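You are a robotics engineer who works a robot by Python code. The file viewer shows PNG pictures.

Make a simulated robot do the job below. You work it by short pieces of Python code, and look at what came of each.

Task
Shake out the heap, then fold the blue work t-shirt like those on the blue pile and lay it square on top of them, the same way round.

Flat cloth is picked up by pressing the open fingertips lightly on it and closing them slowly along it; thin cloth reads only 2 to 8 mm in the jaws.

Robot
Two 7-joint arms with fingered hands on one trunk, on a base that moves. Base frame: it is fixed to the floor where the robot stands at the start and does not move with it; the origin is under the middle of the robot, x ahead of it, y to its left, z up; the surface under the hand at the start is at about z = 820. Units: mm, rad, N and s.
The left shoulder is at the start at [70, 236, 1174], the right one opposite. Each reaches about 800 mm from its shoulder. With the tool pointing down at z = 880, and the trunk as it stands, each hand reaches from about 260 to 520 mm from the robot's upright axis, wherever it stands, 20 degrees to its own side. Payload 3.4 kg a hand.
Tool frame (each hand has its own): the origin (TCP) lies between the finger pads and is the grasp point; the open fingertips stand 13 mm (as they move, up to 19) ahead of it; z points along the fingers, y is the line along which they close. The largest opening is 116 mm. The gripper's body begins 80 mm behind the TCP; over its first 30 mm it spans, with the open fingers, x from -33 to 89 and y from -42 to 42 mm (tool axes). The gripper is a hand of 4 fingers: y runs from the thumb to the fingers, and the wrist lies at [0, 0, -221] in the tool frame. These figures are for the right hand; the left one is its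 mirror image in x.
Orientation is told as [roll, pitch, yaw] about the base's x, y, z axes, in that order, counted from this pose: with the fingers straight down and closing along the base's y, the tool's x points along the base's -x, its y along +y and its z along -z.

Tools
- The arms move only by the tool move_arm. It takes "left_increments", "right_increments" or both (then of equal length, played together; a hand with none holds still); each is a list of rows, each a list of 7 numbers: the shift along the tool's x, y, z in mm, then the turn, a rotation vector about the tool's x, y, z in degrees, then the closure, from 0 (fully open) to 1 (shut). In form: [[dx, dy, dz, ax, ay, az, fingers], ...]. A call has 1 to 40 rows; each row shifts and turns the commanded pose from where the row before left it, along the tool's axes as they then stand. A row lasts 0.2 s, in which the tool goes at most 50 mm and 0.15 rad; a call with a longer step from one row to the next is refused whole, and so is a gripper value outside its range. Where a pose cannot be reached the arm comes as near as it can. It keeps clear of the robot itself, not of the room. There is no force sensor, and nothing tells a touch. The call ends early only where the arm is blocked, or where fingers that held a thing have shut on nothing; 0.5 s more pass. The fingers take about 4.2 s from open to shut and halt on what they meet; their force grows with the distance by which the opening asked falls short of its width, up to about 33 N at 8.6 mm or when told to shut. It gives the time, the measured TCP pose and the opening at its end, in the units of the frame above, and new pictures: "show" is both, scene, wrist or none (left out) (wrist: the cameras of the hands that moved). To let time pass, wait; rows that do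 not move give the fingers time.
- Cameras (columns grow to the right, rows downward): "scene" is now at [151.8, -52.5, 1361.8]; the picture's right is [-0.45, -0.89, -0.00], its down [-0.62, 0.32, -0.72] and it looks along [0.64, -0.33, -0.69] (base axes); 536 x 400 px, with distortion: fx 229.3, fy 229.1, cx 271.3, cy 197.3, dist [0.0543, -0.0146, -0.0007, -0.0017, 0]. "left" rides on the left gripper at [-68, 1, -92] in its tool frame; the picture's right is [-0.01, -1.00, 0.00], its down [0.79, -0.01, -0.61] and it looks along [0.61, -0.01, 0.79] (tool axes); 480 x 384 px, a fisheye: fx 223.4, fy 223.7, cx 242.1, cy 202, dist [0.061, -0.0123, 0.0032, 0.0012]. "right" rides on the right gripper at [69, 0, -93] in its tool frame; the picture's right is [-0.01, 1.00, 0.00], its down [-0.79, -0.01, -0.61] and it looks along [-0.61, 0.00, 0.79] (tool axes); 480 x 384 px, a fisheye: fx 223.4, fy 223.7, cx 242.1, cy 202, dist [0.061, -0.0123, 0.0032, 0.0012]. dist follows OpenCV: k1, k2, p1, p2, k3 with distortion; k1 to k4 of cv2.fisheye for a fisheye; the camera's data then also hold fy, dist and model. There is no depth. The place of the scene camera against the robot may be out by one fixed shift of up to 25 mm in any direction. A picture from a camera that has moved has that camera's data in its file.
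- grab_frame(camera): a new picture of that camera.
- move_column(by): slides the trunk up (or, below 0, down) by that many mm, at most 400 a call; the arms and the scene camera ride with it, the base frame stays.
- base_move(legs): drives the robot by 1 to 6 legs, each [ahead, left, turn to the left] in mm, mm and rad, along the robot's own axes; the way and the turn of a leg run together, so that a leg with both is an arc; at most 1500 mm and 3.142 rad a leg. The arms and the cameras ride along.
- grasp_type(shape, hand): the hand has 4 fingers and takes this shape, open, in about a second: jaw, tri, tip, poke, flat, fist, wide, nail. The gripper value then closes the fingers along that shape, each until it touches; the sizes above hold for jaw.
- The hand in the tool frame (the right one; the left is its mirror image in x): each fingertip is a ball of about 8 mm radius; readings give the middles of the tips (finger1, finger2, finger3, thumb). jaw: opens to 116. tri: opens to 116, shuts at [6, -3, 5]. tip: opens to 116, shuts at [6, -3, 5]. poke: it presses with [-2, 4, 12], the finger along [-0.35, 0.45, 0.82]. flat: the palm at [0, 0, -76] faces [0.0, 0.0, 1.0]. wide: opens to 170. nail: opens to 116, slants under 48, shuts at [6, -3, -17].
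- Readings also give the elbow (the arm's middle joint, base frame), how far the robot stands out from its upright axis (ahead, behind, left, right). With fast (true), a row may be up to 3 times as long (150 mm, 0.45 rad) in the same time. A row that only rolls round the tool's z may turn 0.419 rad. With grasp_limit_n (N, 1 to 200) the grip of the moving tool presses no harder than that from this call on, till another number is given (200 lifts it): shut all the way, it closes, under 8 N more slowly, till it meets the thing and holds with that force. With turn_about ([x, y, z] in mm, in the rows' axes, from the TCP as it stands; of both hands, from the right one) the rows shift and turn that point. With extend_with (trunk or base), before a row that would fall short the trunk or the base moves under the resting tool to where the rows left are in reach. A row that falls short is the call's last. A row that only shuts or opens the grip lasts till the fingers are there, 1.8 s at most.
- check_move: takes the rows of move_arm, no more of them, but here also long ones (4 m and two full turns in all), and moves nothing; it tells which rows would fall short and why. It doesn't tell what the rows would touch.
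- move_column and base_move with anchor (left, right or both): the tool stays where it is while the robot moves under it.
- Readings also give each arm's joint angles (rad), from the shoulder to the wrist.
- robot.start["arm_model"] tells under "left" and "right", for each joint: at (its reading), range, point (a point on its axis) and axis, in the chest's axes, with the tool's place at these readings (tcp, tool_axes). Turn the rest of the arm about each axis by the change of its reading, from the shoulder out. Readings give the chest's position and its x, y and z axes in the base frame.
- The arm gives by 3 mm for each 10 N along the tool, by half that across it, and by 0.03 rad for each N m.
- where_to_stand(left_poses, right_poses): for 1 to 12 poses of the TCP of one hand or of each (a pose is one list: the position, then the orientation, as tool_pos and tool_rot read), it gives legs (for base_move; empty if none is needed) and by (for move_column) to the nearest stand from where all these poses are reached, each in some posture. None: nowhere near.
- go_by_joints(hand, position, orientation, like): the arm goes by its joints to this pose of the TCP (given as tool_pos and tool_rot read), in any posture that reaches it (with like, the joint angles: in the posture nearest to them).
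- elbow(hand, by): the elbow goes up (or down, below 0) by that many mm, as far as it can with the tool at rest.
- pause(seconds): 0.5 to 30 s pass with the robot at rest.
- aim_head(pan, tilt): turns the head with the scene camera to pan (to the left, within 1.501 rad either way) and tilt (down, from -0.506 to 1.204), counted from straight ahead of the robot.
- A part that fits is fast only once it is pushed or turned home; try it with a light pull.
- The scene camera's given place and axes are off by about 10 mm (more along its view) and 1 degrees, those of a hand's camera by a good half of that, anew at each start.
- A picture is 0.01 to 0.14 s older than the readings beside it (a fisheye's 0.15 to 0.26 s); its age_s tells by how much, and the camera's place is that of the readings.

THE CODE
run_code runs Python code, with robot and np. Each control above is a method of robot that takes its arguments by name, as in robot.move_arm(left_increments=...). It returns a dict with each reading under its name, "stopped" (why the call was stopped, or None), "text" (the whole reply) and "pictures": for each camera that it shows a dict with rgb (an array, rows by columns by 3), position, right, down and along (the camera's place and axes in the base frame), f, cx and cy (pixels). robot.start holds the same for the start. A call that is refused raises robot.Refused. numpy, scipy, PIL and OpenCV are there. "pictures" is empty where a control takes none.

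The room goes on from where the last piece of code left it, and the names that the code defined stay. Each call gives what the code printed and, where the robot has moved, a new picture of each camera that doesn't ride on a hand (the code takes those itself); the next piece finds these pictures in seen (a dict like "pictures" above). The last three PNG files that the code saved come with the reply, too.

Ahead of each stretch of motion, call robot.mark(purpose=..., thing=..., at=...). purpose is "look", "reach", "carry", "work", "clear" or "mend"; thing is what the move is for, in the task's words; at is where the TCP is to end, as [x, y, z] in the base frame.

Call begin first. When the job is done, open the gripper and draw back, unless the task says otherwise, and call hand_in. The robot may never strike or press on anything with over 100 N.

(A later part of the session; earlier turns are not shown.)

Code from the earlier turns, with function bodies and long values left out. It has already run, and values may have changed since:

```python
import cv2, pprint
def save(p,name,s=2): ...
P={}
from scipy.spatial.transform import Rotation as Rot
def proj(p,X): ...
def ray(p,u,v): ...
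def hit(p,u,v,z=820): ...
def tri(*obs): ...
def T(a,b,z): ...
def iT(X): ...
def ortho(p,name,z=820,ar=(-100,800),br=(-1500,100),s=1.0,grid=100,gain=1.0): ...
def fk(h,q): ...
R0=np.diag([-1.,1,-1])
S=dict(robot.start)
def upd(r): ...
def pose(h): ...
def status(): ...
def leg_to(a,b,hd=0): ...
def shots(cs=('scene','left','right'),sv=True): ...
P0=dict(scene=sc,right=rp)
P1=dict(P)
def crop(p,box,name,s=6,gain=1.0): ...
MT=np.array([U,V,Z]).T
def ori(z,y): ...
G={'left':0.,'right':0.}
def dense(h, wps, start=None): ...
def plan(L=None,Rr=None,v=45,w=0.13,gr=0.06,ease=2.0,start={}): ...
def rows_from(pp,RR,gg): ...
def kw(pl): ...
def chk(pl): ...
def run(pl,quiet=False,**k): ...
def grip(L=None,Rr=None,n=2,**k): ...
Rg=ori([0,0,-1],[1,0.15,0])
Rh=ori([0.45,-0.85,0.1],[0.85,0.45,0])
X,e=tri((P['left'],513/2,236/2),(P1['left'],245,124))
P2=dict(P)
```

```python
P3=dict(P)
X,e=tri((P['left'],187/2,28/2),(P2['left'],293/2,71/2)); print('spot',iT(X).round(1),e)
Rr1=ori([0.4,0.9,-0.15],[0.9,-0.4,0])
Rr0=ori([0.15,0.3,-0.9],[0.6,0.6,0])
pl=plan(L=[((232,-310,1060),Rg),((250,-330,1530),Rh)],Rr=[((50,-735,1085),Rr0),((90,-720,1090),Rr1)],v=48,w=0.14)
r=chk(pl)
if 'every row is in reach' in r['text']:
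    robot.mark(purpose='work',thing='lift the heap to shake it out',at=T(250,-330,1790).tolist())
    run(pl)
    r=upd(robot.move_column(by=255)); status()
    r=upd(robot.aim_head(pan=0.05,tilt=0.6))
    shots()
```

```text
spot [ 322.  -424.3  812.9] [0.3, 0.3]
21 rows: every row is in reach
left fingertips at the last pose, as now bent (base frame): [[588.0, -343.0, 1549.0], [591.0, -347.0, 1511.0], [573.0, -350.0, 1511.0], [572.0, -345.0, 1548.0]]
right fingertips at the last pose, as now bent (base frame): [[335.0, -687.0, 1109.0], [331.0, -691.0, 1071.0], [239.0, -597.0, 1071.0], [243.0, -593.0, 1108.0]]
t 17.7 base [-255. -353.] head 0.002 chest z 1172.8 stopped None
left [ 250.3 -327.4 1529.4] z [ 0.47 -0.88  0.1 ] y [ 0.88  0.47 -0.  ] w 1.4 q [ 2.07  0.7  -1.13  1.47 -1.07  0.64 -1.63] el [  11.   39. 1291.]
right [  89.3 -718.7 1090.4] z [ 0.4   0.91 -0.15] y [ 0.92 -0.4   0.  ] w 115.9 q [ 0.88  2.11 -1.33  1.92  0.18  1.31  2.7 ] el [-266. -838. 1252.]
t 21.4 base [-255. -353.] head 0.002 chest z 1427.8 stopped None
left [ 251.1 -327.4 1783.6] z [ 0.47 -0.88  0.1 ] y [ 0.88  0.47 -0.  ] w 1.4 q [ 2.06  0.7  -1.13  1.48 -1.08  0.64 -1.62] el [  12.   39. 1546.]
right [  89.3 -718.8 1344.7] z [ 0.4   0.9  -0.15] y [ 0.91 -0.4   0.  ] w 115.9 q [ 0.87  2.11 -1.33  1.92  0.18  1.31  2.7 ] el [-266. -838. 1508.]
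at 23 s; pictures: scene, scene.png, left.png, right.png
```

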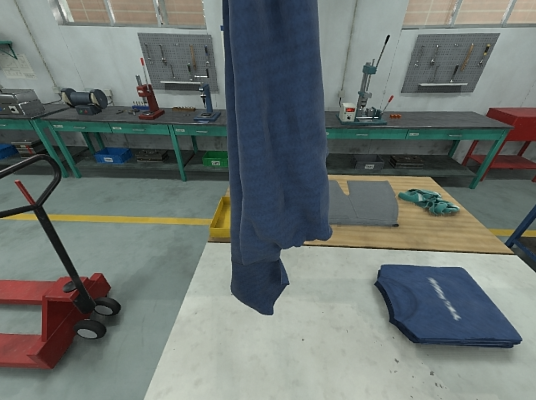

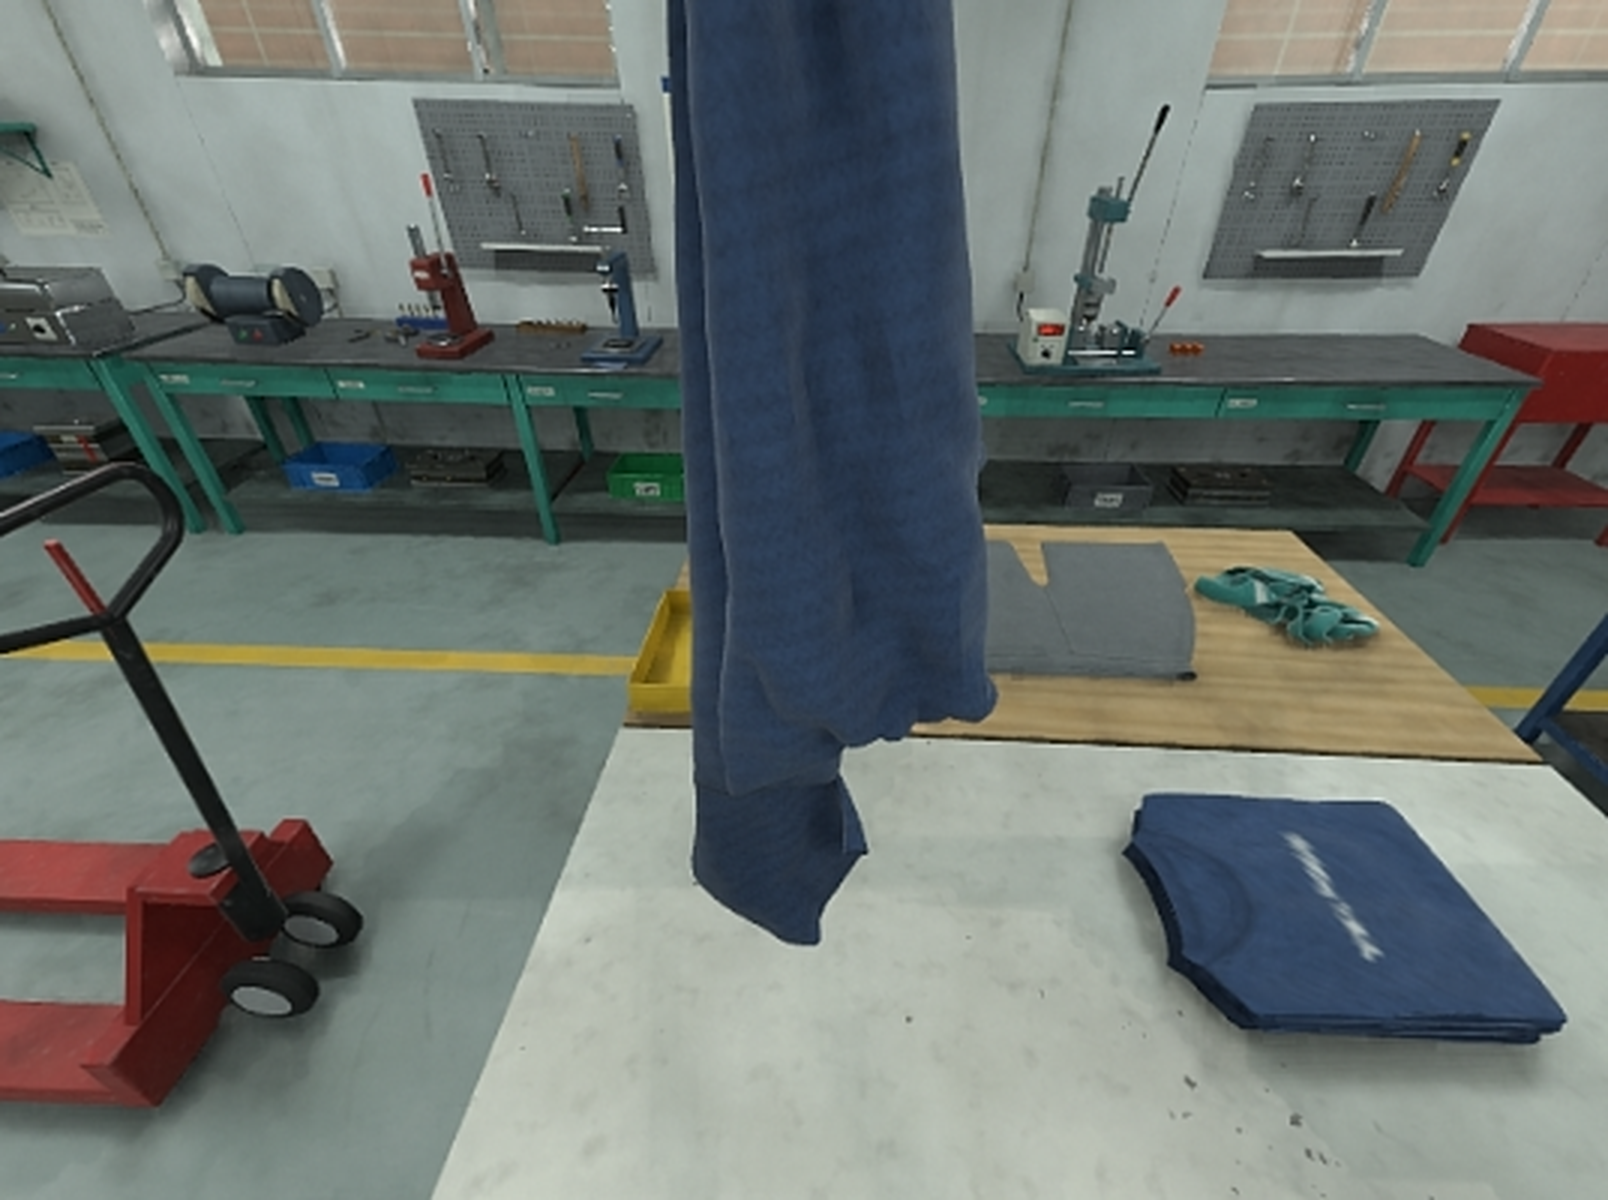

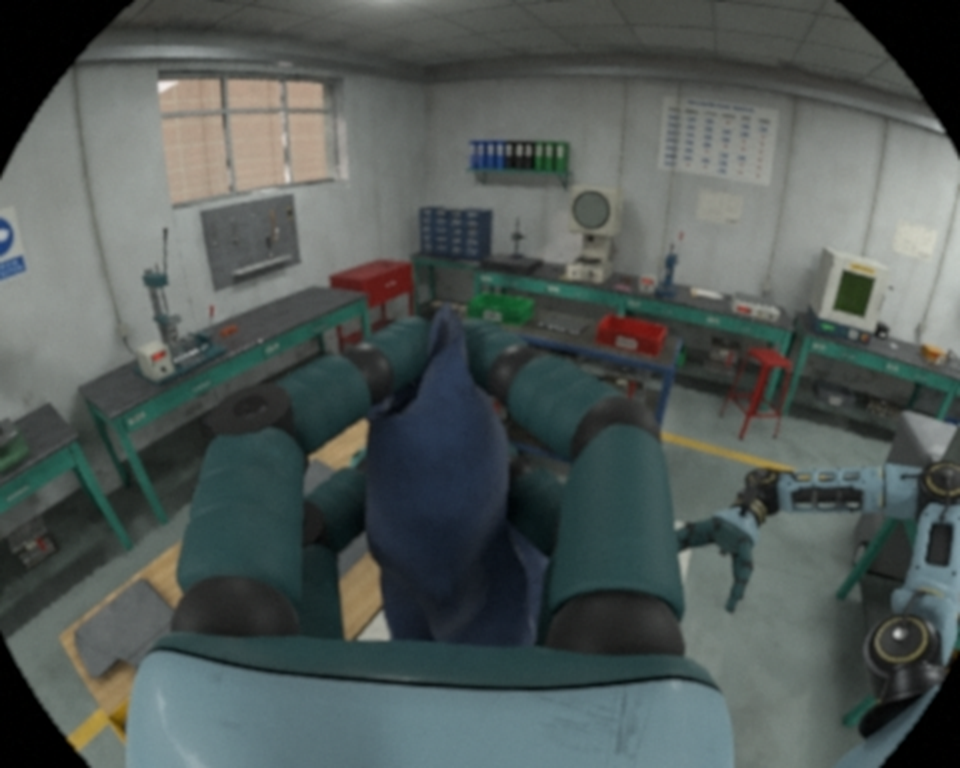

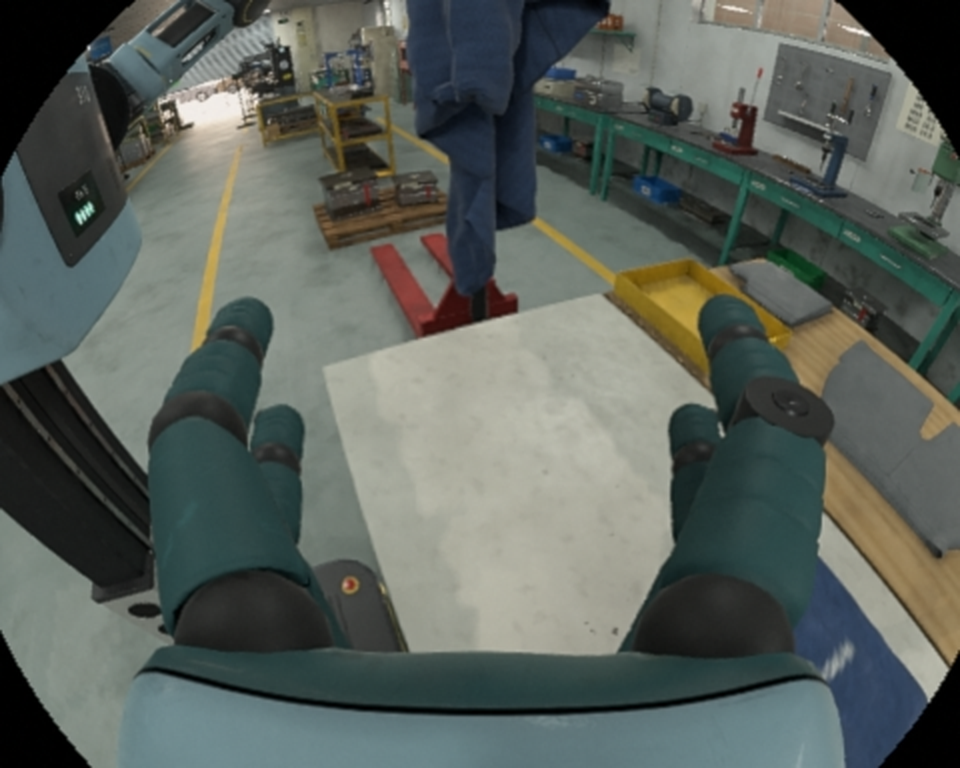

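```python
P4=dict(P)
X,e=tri((P['scene'],815/3,943/3),(P['right'],478/2,292/2)); print('low',iT(X).round(),e)
def shift_rows(h,ds):
    p,R=pose(h); return [[*map(float,R.T@(MT@np.array(d,float))),0,0,0,G[h]] for d in ds]
ds=[(0,0,-140),(0,0,0),(0,0,140),(0,0,-140),(0,0,0),(0,0,140),(0,0,-140),(0,0,0),(0,0,140),(0,0,0)]
robot.mark(purpose='work',thing='shake out the blue work t-shirt',at=pose('left')[0].tolist())
r=run({'left':shift_rows('left',ds)},fast=True)
upd(robot.pause(seconds=1.0))
shots(('scene','right'))
```

```text
low [ 230. -335. 1115.] [20.0, 20.0]
t 26.2 base [-255. -353.] head 0.002 chest z 1428.6 stopped None
left [ 250.  -328.7 1784.8] z [ 0.47 -0.88  0.1 ] y [ 0.88  0.47 -0.  ] w 1.8 q [ 2.06  0.69 -1.13  1.48 -1.09  0.64 -1.61] el [  13.   38. 1547.]
right [  89.2 -718.  1345.7] z [ 0.4   0.9  -0.15] y [ 0.91 -0.41  0.  ] w 115.9 q [ 0.87  2.11 -1.33  1.92  0.18  1.3   2.7 ] el [-266. -838. 1509.]
at 28 s; pictures: scene, scene.png, right.png
```

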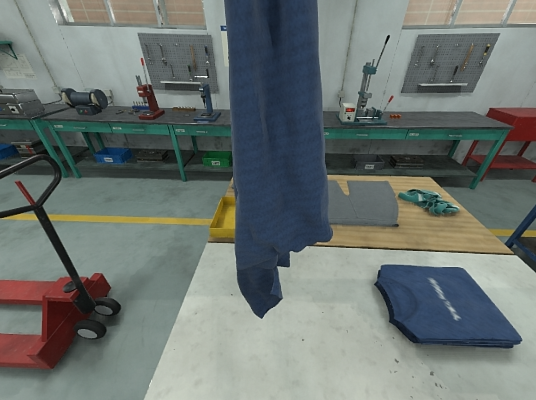

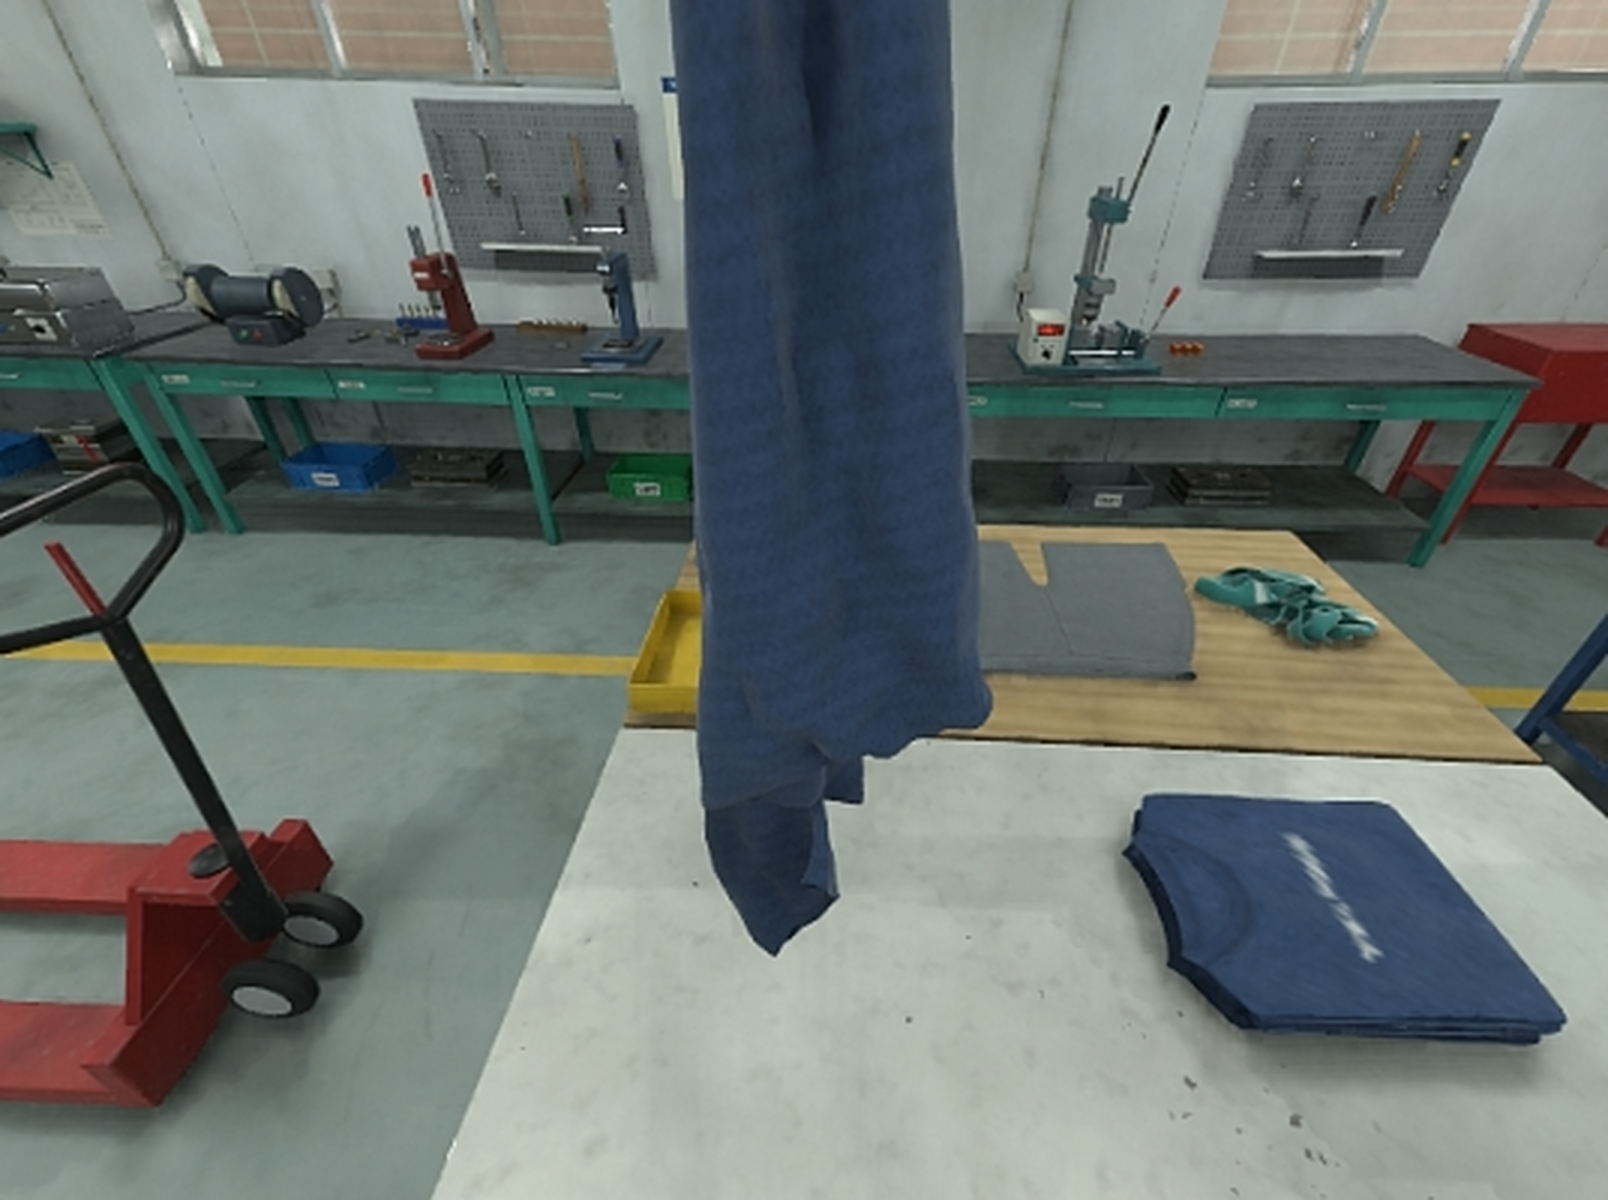

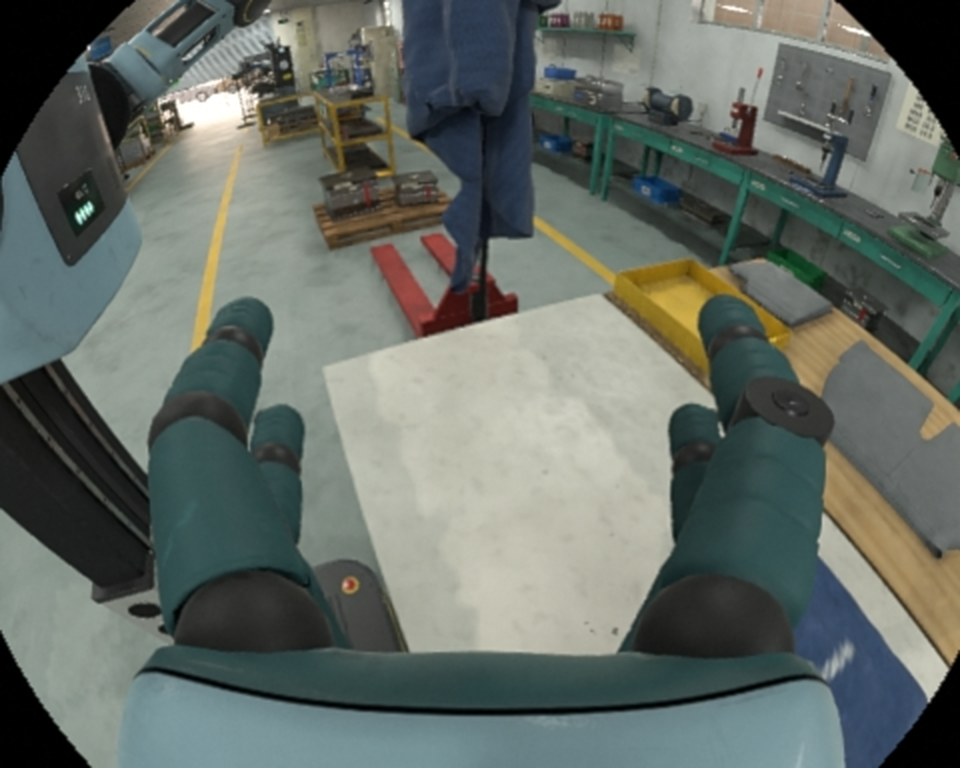

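```python
shots(('scene','right'),False)
crop(P['scene'],(200,150,360,330),'a.png',7,1.7)
crop(P['right'],(180,0,310,160),'b.png',8,1.7)
crop(P4['right'],(180,0,310,160),'c.png',8,1.7)
```

```text
at 29 s; pictures: a.png, b.png, c.png
```

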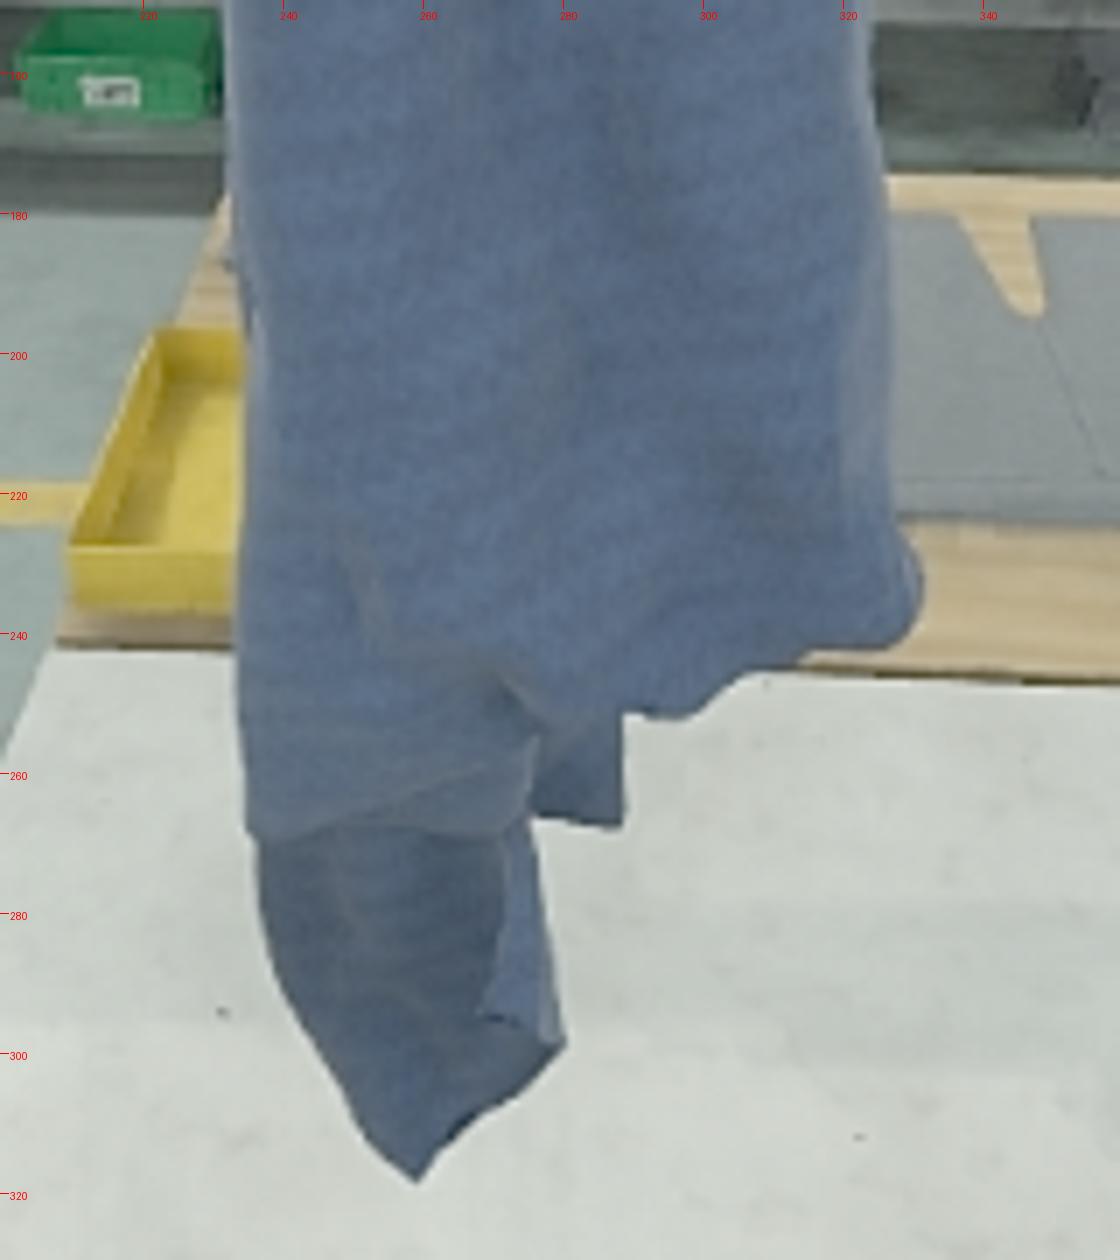

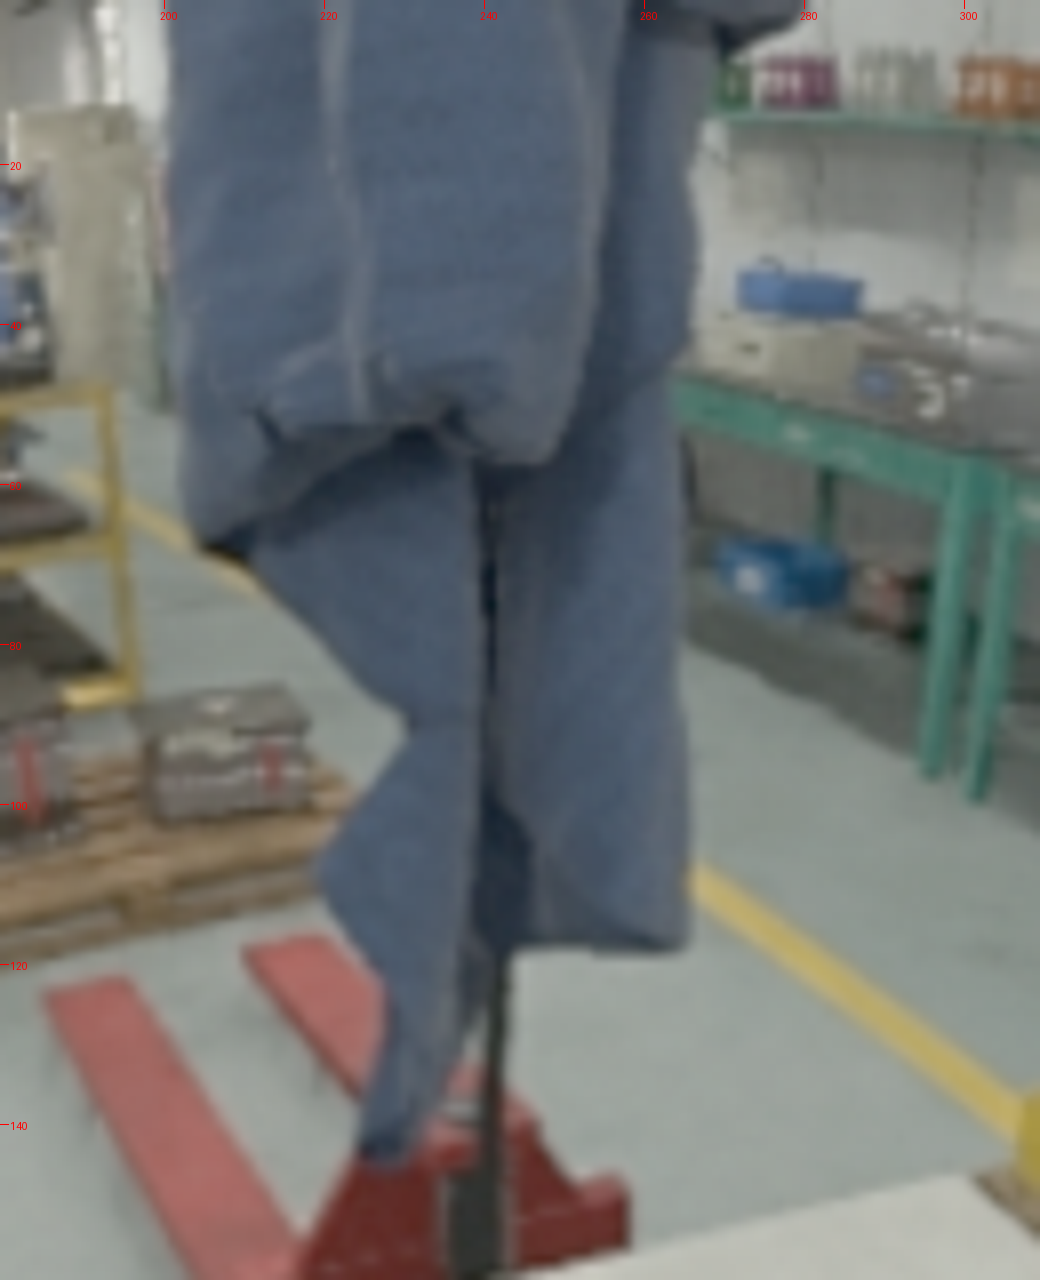

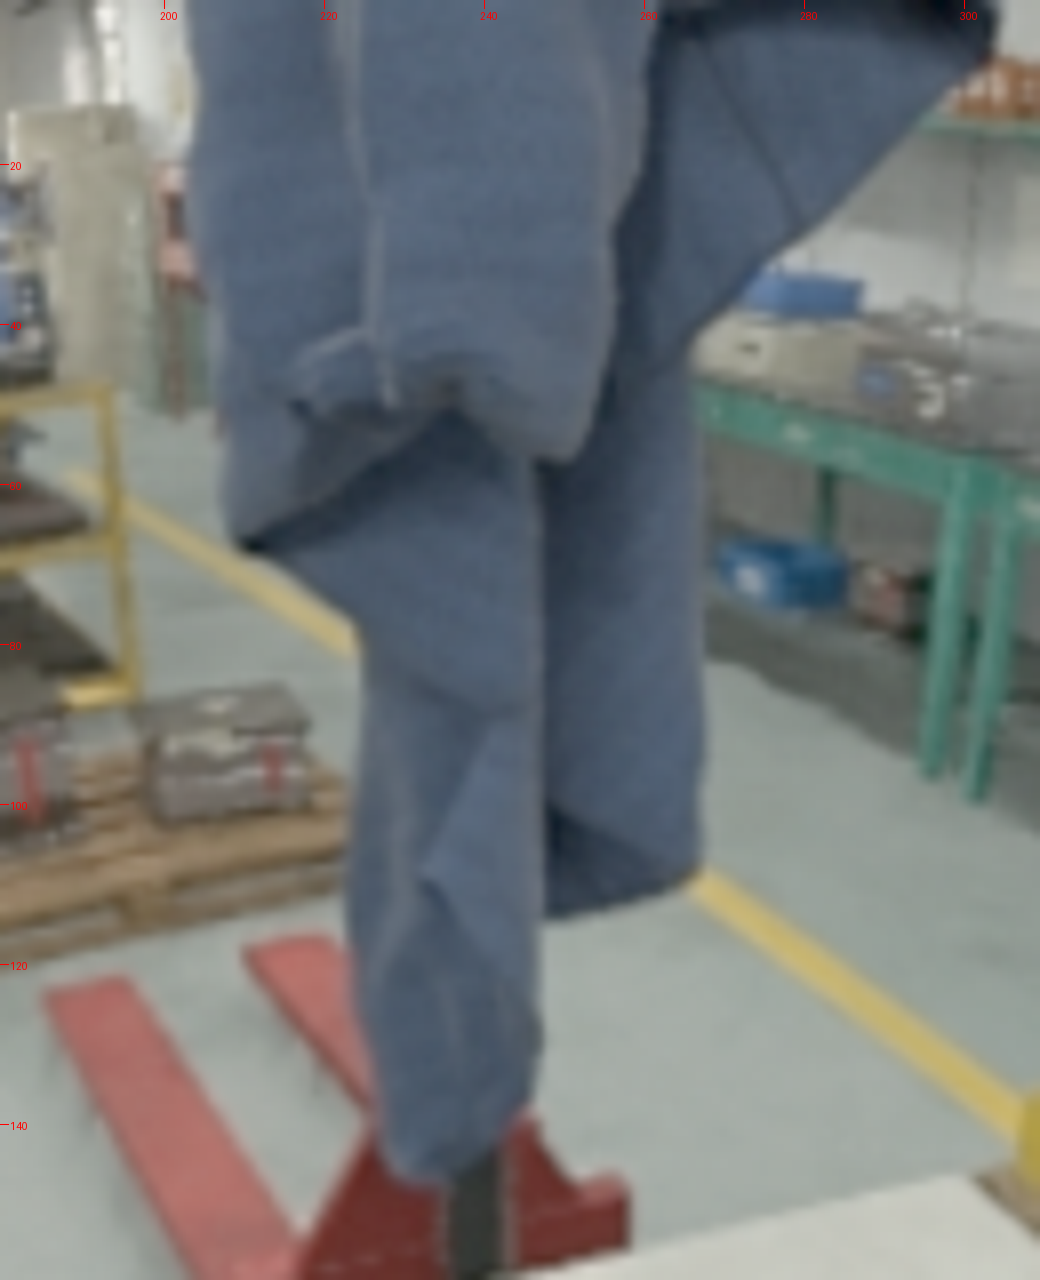

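```python
from scipy.optimize import least_squares
def blob(p,u,v,r=3):
    g=p['rgb'].astype(float).mean(2); ui,vi=int(round(u)),int(round(v))
    w=g[vi-r:vi+r+1,ui-r:ui+r+1]; j,i=np.unravel_index(cv2.GaussianBlur(w,(3,3),0).argmin(),w.shape); ui+=i-r; vi+=j-r
    w=g[vi-r:vi+r+1,ui-r:ui+r+1]; m=np.median(w); d=np.clip(m-w-0.3*(m-w.min()),0,None); yy,xx=np.mgrid[-r:r+1,-r:r+1]
    return ui+(d*xx).sum()/d.sum(),vi+(d*yy).sum()/d.sum()
PS={0:P0,1:P1,2:P2,3:P3,4:P4}
raw={'A':[(0,'scene',961,589),(0,'right',406,481),(1,'scene',636,739),(1,'left',565,128),(2,'left',293,71),(3,'left',187,28),(4,'scene',909,1019),(4,'right',545,471)],
'B':[(0,'scene',1463,700),(0,'right',62,225),(1,'scene',1148,716),(1,'right',322,307),(1,'left',870,342)],
'cFL':[(0,'scene',497,893),(0,'right',839,397),(4,'right',324,368)],
'cBL':[(0,'scene',610,420),(1,'scene',113,604),(4,'scene',622,728),(4,'right',603,294)],
'cBR':[(1,'scene',1112,351),(4,'scene',1548,765)],
'F6':[(1,'scene',301,730),(4,'scene',695,884),(2,'left',97,369),(3,'left',15,449)],
'F7':[(1,'scene',1004,651),(1,'right',410,418),(4,'scene',1295,1120),(0,'right',114,324)],
'F8':[(1,'scene',918,663),(1,'right',496,436),(4,'scene',1190,1082),(1,'left',819,208),(0,'scene',1219,596)],
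'F9':[(1,'scene',770,657),(1,'right',605,483),(0,'scene',1079,560),(1,'left',728,108),(4,'scene',1042,993)]}
OBS=[]
for f,l in raw.items():
    for k,c,Uu,Vv in l:
        s=3 if c=='scene' else 2; u,v=(Uu+.5)/s-.5,(Vv+.5)/s-.5
        if f[0]!='c': u,v=blob(PS[k][c],u,v)
        OBS.append((f,k,c,u,v))
FN=list(raw); CN=['scene','left','right']
def corr(p,x):
    q=dict(p); M=np.array([p['right'],p['down'],p['along']]).T
    u_,_,v_=np.linalg.svd(M); M=u_@v_
    q['position']=p['position']+M@x[:3]; M2=M@Rot.from_rotvec(x[3:6]).as_matrix()
    q['right'],q['down'],q['along']=M2.T; return q
def res(x,det=False):
    cal={c:x[6*i:6*i+6] for i,c in enumerate(CN)}; zt=x[18]; b0=x[19:22]; pts=x[22:].reshape(-1,2); r=[]
    for f,k,c,u,v in OBS:
        X=np.r_[pts[FN.index(f)],zt]
        if k==0: X=Rot.from_rotvec([0,0,b0[2]]).apply(X)+[b0[0],b0[1],0]
        e=proj(corr(PS[k][c],cal[c]),X)-[u,v]; r+=list(e/(0.8 if f[0]=='c' else 0.5))
        if det: print(f,k,c,e.round(1))
    r+=list(x[0:3]/14)+list(x[3:6]/0.012)+list(x[6:9]/4)+list(x[9:12]/0.008)+list(x[12:15]/4)+list(x[15:18]/0.008)+[(zt-820)/8]+list(b0/[3,3,0.004])
    return np.array(r)
x0=np.r_[np.zeros(18),820,np.zeros(3),np.concatenate([hit(PS[o[1]][o[2]],o[3],o[4])[:2] for o in [next(o for o in OBS if o[0]==f) for f in FN]])]
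sol=least_squares(res,x0,loss='soft_l1',x_scale=np.r_[np.tile([1,1,1,.002,.002,.002],3),1,1,1,.002,np.ones(2*len(FN))]); res(sol.x,True)
print(sol.x[:18].reshape(3,6).round(4),sol.x[18:22]); 
for f,pt in zip(FN,sol.x[22:].reshape(-1,2)): print(f,iT(np.r_[pt,0]).round(1))
```

```text
A 0 scene [ 0.1 -0. ]
A 0 right [ 0.2 -0.2]
A 1 scene [-1.2  0.5]
A 1 left [-1.7 -1.1]
A 2 left [-0.6 -0.5]
A 3 left [ 0.3 -0. ]
A 4 scene [0.2 0.6]
A 4 right [0.1 0.2]
B 0 scene [-0.6  0.2]
B 0 right [-0.4 -0.1]
B 1 scene [-2.3 -1.7]
B 1 right [-0.2 -0.1]
B 1 left [-0.1  0.8]
cFL 0 scene [0.1 1.1]
cFL 0 right [-0.6  0.4]
cFL 4 right [ 0.1 -0.9]
cBL 0 scene [ 1.6 -1. ]
cBL 1 scene [-1.9 -0.3]
cBL 4 scene [0.6 0.5]
cBL 4 right [-0.4  0.6]
cBR 1 scene [-0.5 -1.1]
cBR 4 scene [0.1 0.6]
F6 1 scene [ 26.9 -15.3]
F6 4 scene [16.8 -0.7]
F6 2 left [-0.   0.3]
F6 3 left [0.8 0.2]
F7 1 scene [-0.2  0.3]
F7 1 right [-0.2 -0.4]
F7 4 scene [ 0.4 -0. ]
F7 0 right [0.3 8.7]
F8 1 scene [-0.2 -0.1]
F8 1 right [ 0.4 -0.1]
F8 4 scene [ 0.2 -0.2]
F8 1 left [0.3 0.1]
F8 0 scene [0.2 0.3]
F9 1 scene [-0.4 -0. ]
F9 1 right [0.1 0.2]
F9 0 scene [0.2 0.2]
F9 1 left [0.1 0.1]
F9 4 scene [ 0.1 -0. ]
[[-7.98190e+00 -9.07450e+00  2.59998e+01  4.70000e-03  1.27000e-02
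  -8.90000e-03]
 [ 8.70030e+00 -1.24390e+00 -1.33596e+01  8.80000e-03  3.00000e-04
  -8.70000e-03]
 [ 1.35590e+00  1.44050e+00 -3.84400e+00 -1.80000e-03 -3.50000e-03
  -6.20000e-03]] [ 8.16474363e+02  4.18710173e-01 -7.95714556e-01 -8.77554742e-05]
A [ 320.1 -435.8    0. ]
B [ 128.9 -875.8    0. ]
cFL [15.6 -2.2  0. ]
cBL [730.5  -7.8   0. ]
cBR [  742.7 -1427.      0. ]
F6 [ 489.7 -244.6    0. ]
F7 [ 255.2 -807.7    0. ]
F8 [ 281.4 -718.1    0. ]
F9 [ 357.2 -587.7    0. ]
at 29 s; pictures: none, as the robot has not moved
```

```python
OBS=[o for o in OBS if not((o[0]=='F6' and o[2]=='left') or (o[0]=='F7' and o[1]==0))]
st=robot.start
def tips(r,h):
    R=Rot.from_euler('xyz',r[h+'_tool_rot']).as_matrix()@R0
    return np.array(r[h+'_tool_pos'])+np.array(r[h+'_fingertips'])@R.T
for h in('left','right'): print(h,(proj(P0['scene'],tips(st,h))*3+1).round())
crop(P0['scene'],(50,140,210,220),'a.png',8,1.6); crop(P0['scene'],(350,185,470,255),'b.png',10,1.6)
```

```text
left [[301. 538.]
 [298. 580.]
 [577. 510.]
 [563. 475.]]
right [[1152.  695.]
 [1100.  647.]
 [1264.  574.]
 [1326.  615.]]
at 29 s; pictures: a.png, b.png
```

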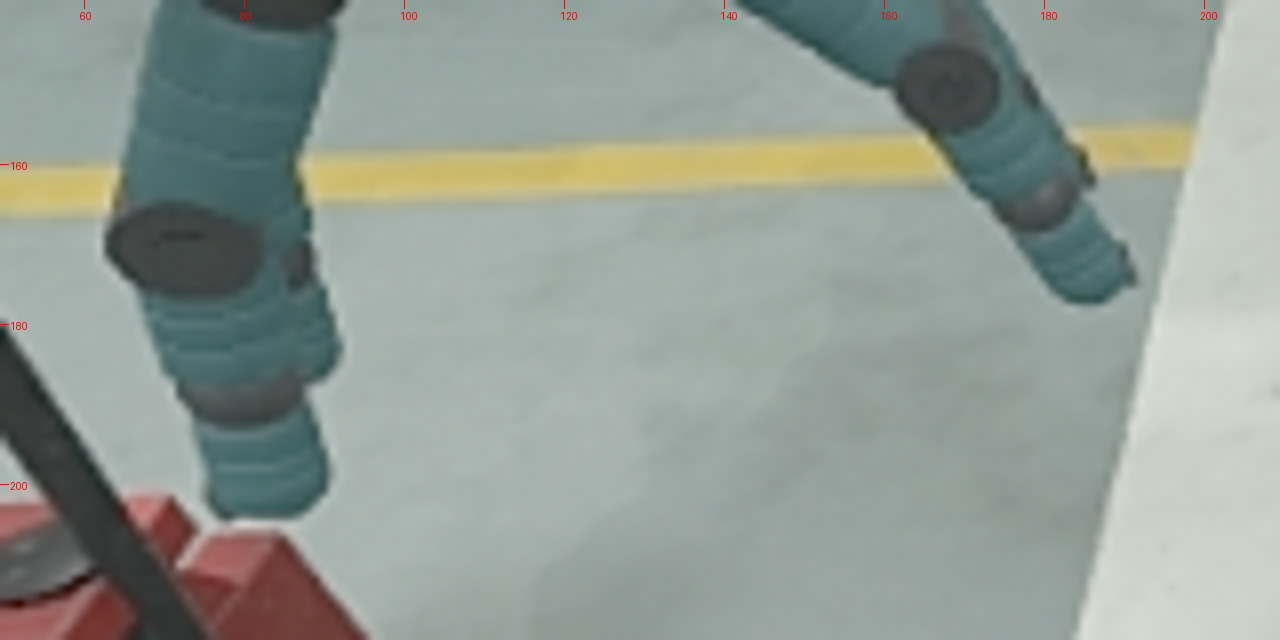

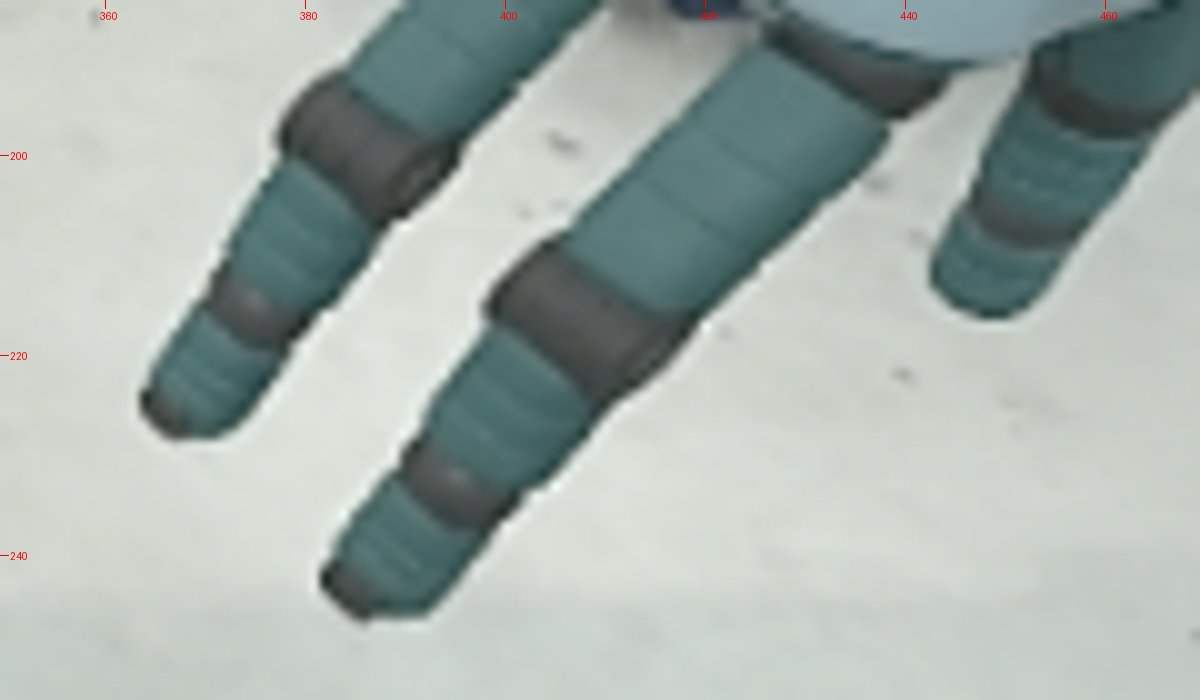

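```python
tl,tr=tips(st,'left'),tips(st,'right')
KN=[(P0['scene'],'scene',tl[1],82.5,197.5),(P0['scene'],'scene',tl[2],185.5,172),(P0['scene'],'scene',tr[0],388.5,240),(P0['scene'],'scene',tr[1],370,222.5),(P0['scene'],'scene',tr[3],449,210.5)]
def res2(x,det=False):
    r=list(res(x,det))
    for p,c,X,u,v in KN:
        i=CN.index(c); e=proj(corr(p,x[6*i:6*i+6]),X)-[u,v]; r+=list(e/1.2)
        if det: print('tip',e.round(1))
    return np.array(r)
sol=least_squares(res2,sol.x,loss='soft_l1',x_scale=np.r_[np.tile([1,1,1,.002,.002,.002],3),1,1,1,.002,np.ones(2*len(FN))]); res2(sol.x,True)
np.set_printoptions(suppress=True,linewidth=160)
print(sol.x[:18].reshape(3,6).round(4),sol.x[18:22]); 
for f,pt in zip(FN,sol.x[22:].reshape(-1,2)): print(f,iT(np.r_[pt,0]).round(1))
CAL={c:sol.x[6*i:6*i+6].copy() for i,c in enumerate(CN)}
RAW={}
def shots(cs=('scene','left','right'),sv=True):
    for c in cs:
        RAW[c]=robot.grab_frame(camera=c)['pictures'][c]; P[c]=corr(RAW[c],CAL[c])
        if sv: save(P[c],c+'.png',3 if c=='scene' else 2)
shots(sv=False)
for n,a,b in [('tip',(258.5,318),(226,145)),('c2',(280,298.5),(219,109)),('far',(287.5,267.5),(265,117.5)),('bulge',(328,240),(247,57))]:
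    X,e=tri((P['scene'],*a),(P['right'],*b)); print(n,iT(X).round(),e)
```

```text
A 0 scene [ 0.1 -0.2]
A 0 right [ 0.2 -0. ]
A 1 scene [-0.3 -0.2]
A 1 left [-0.7 -0. ]
A 2 left [-0.1 -0.1]
A 3 left [ 0.1 -0. ]
A 4 scene [ 0.7 -0.1]
A 4 right [0.  1.6]
B 0 scene [0.  0.5]
B 0 right [-0.   0.2]
B 1 scene [-2.2 -1.2]
B 1 right [-0.3 -0.8]
B 1 left [-0.1  0. ]
cFL 0 scene [0.  0.3]
cFL 0 right [-0.3  0.3]
cFL 4 right [-0.1 -0.1]
cBL 0 scene [ 0.6 -0.7]
cBL 1 scene [-0.3  0.2]
cBL 4 scene [ 0.5 -0.4]
cBL 4 right [-0.9  0. ]
cBR 1 scene [-1.1 -0.9]
cBR 4 scene [0.3 0.6]
F6 1 scene [ 0.1 -2.5]
F6 4 scene [-1.1  1.3]
F7 1 scene [-0.6  0.1]
F7 1 right [ 0. -0.]
F7 4 scene [ 0.4 -0. ]
F8 1 scene [-0.4 -0. ]
F8 1 right [ 0.4 -0.2]
F8 4 scene [ 0.4 -0. ]
F8 1 left [ 0.5 -0.1]
F8 0 scene [0.  0.2]
F9 1 scene [-0.4  0. ]
F9 1 right [0.1 0.1]
F9 0 scene [-0.1  0.1]
F9 1 left [0.2 0.3]
F9 4 scene [ 0.2 -0.3]
tip [2.5 0.4]
tip [0.3 1. ]
tip [0.3 0.1]
tip [ 0.1 -0.1]
tip [0.5 0.9]
[[ 2.3247 -7.2271 20.8867  0.0041  0.0008 -0.006 ]
 [ 4.9836 -7.8904 -9.9312  0.0025  0.0013  0.0097]
 [ 1.9179 -4.009  -4.9954 -0.0062 -0.0048 -0.0038]] [815.16931498  -0.20141522  -1.21762616   0.00171349]
A [ 318.1 -438.     0. ]
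B [ 123.6 -875.1    0. ]
cFL [13.7 -2.1  0. ]
cBL [732.3  -0.7   0. ]
cBR [  738.1 -1414.      0. ]
F6 [ 473.4 -174.7    0. ]
F7 [ 252.7 -807.4    0. ]
F8 [ 277.8 -718.3    0. ]
F9 [ 354.3 -587.9    0. ]
tip [ 218. -309. 1120.] [2.0, 2.0]
c2 [ 191. -354. 1243.] [3.3, 3.3]
far [ 293. -371. 1208.] [6.6, 6.6]
bulge [ 223. -430. 1362.] [3.0, 3.0]
at 29 s; pictures: none, as the robot has not moved
```

```python
P5=dict(P)
Rr2=ori([0.25,0.95,-0.12],[0.95,-0.25,0])
pl=plan(Rr=[((185,-430,1165),Rr2,0.25)],v=48)
chk(pl)
robot.mark(purpose='reach',thing='the lowest end of the hanging t-shirt',at=T(215,-315,1150).tolist())
run(pl); shots(('scene','right'))
```

```text
9 rows: every row is in reach
right fingertips at the last pose, as now bent (base frame): [[537.0, -447.0, 1182.0], [534.0, -451.0, 1145.0], [428.0, -372.0, 1145.0], [431.0, -368.0, 1183.0]]
t 31.8 base [-255. -353.] head 0.002 chest z 1429.2 stopped None
left [ 249.2 -328.9 1784.5] z [ 0.47 -0.88  0.11] y [ 0.88  0.47 -0.  ] w 1.8 q [ 2.06  0.7  -1.13  1.49 -1.09  0.64 -1.61] el [  12.   39. 1547.]
right [ 185.5 -430.7 1164.1] z [ 0.25  0.96 -0.13] y [ 0.97 -0.26 -0.01] w 87.5 q [ 0.8   1.13 -1.43  1.86 -0.01  0.56  2.51] el [ -76. -823. 1332.]
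at 32 s; pictures: scene, scene.png, right.png
```

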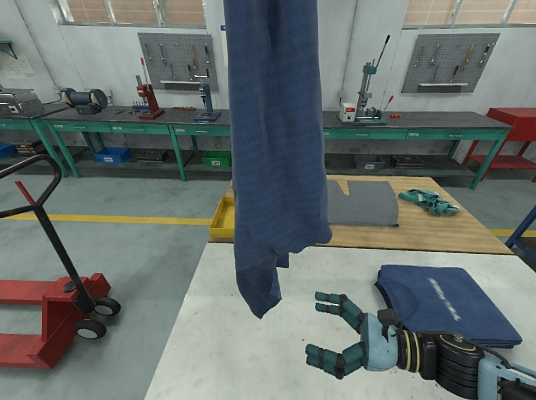

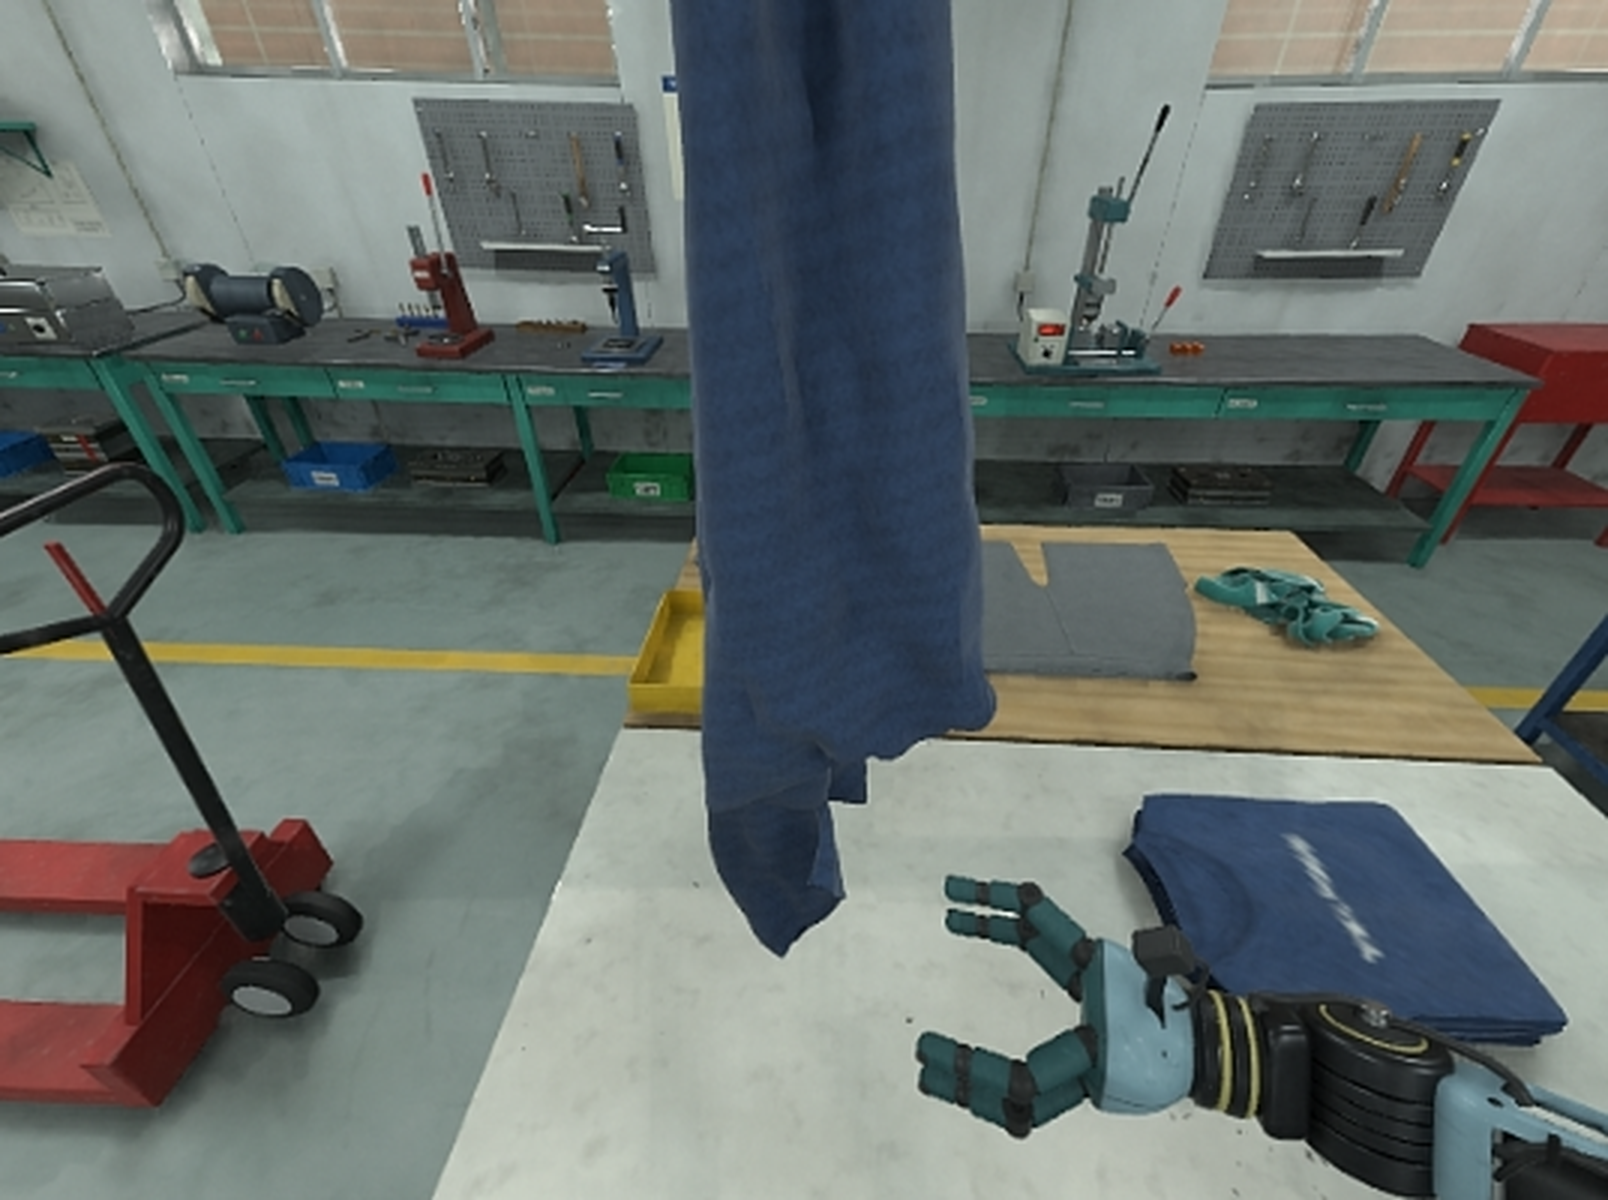

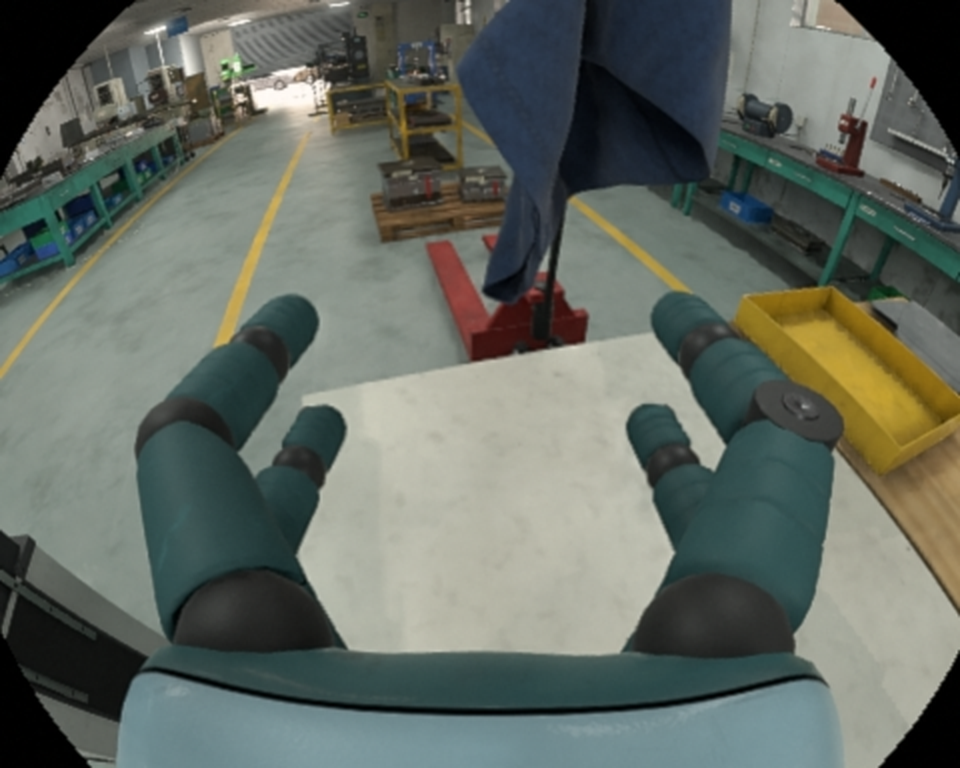

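```python
crop(P['right'],(215,0,385,160),'a.png',7,1.9)
for n,a,b in [('tip',(260.3,318.5),(252,150)),('c2',(281,298.5),(279,95)),('c2b',(281,298.5),(272,118)),('far',(288.5,267.5),(355,88))]:
    X,e=tri((P['scene'],*a),(P['right'],*b)); print(n,iT(X).round(),e)
```

```text
tip [ 223. -312. 1119.] [5.5, 5.5]
c2 [ 228. -358. 1194.] [7.4, 7.4]
c2b [ 230. -357. 1177.] [0.5, 0.5]
far [ 290. -373. 1206.] [2.5, 2.5]
at 32 s; pictures: a.png
```

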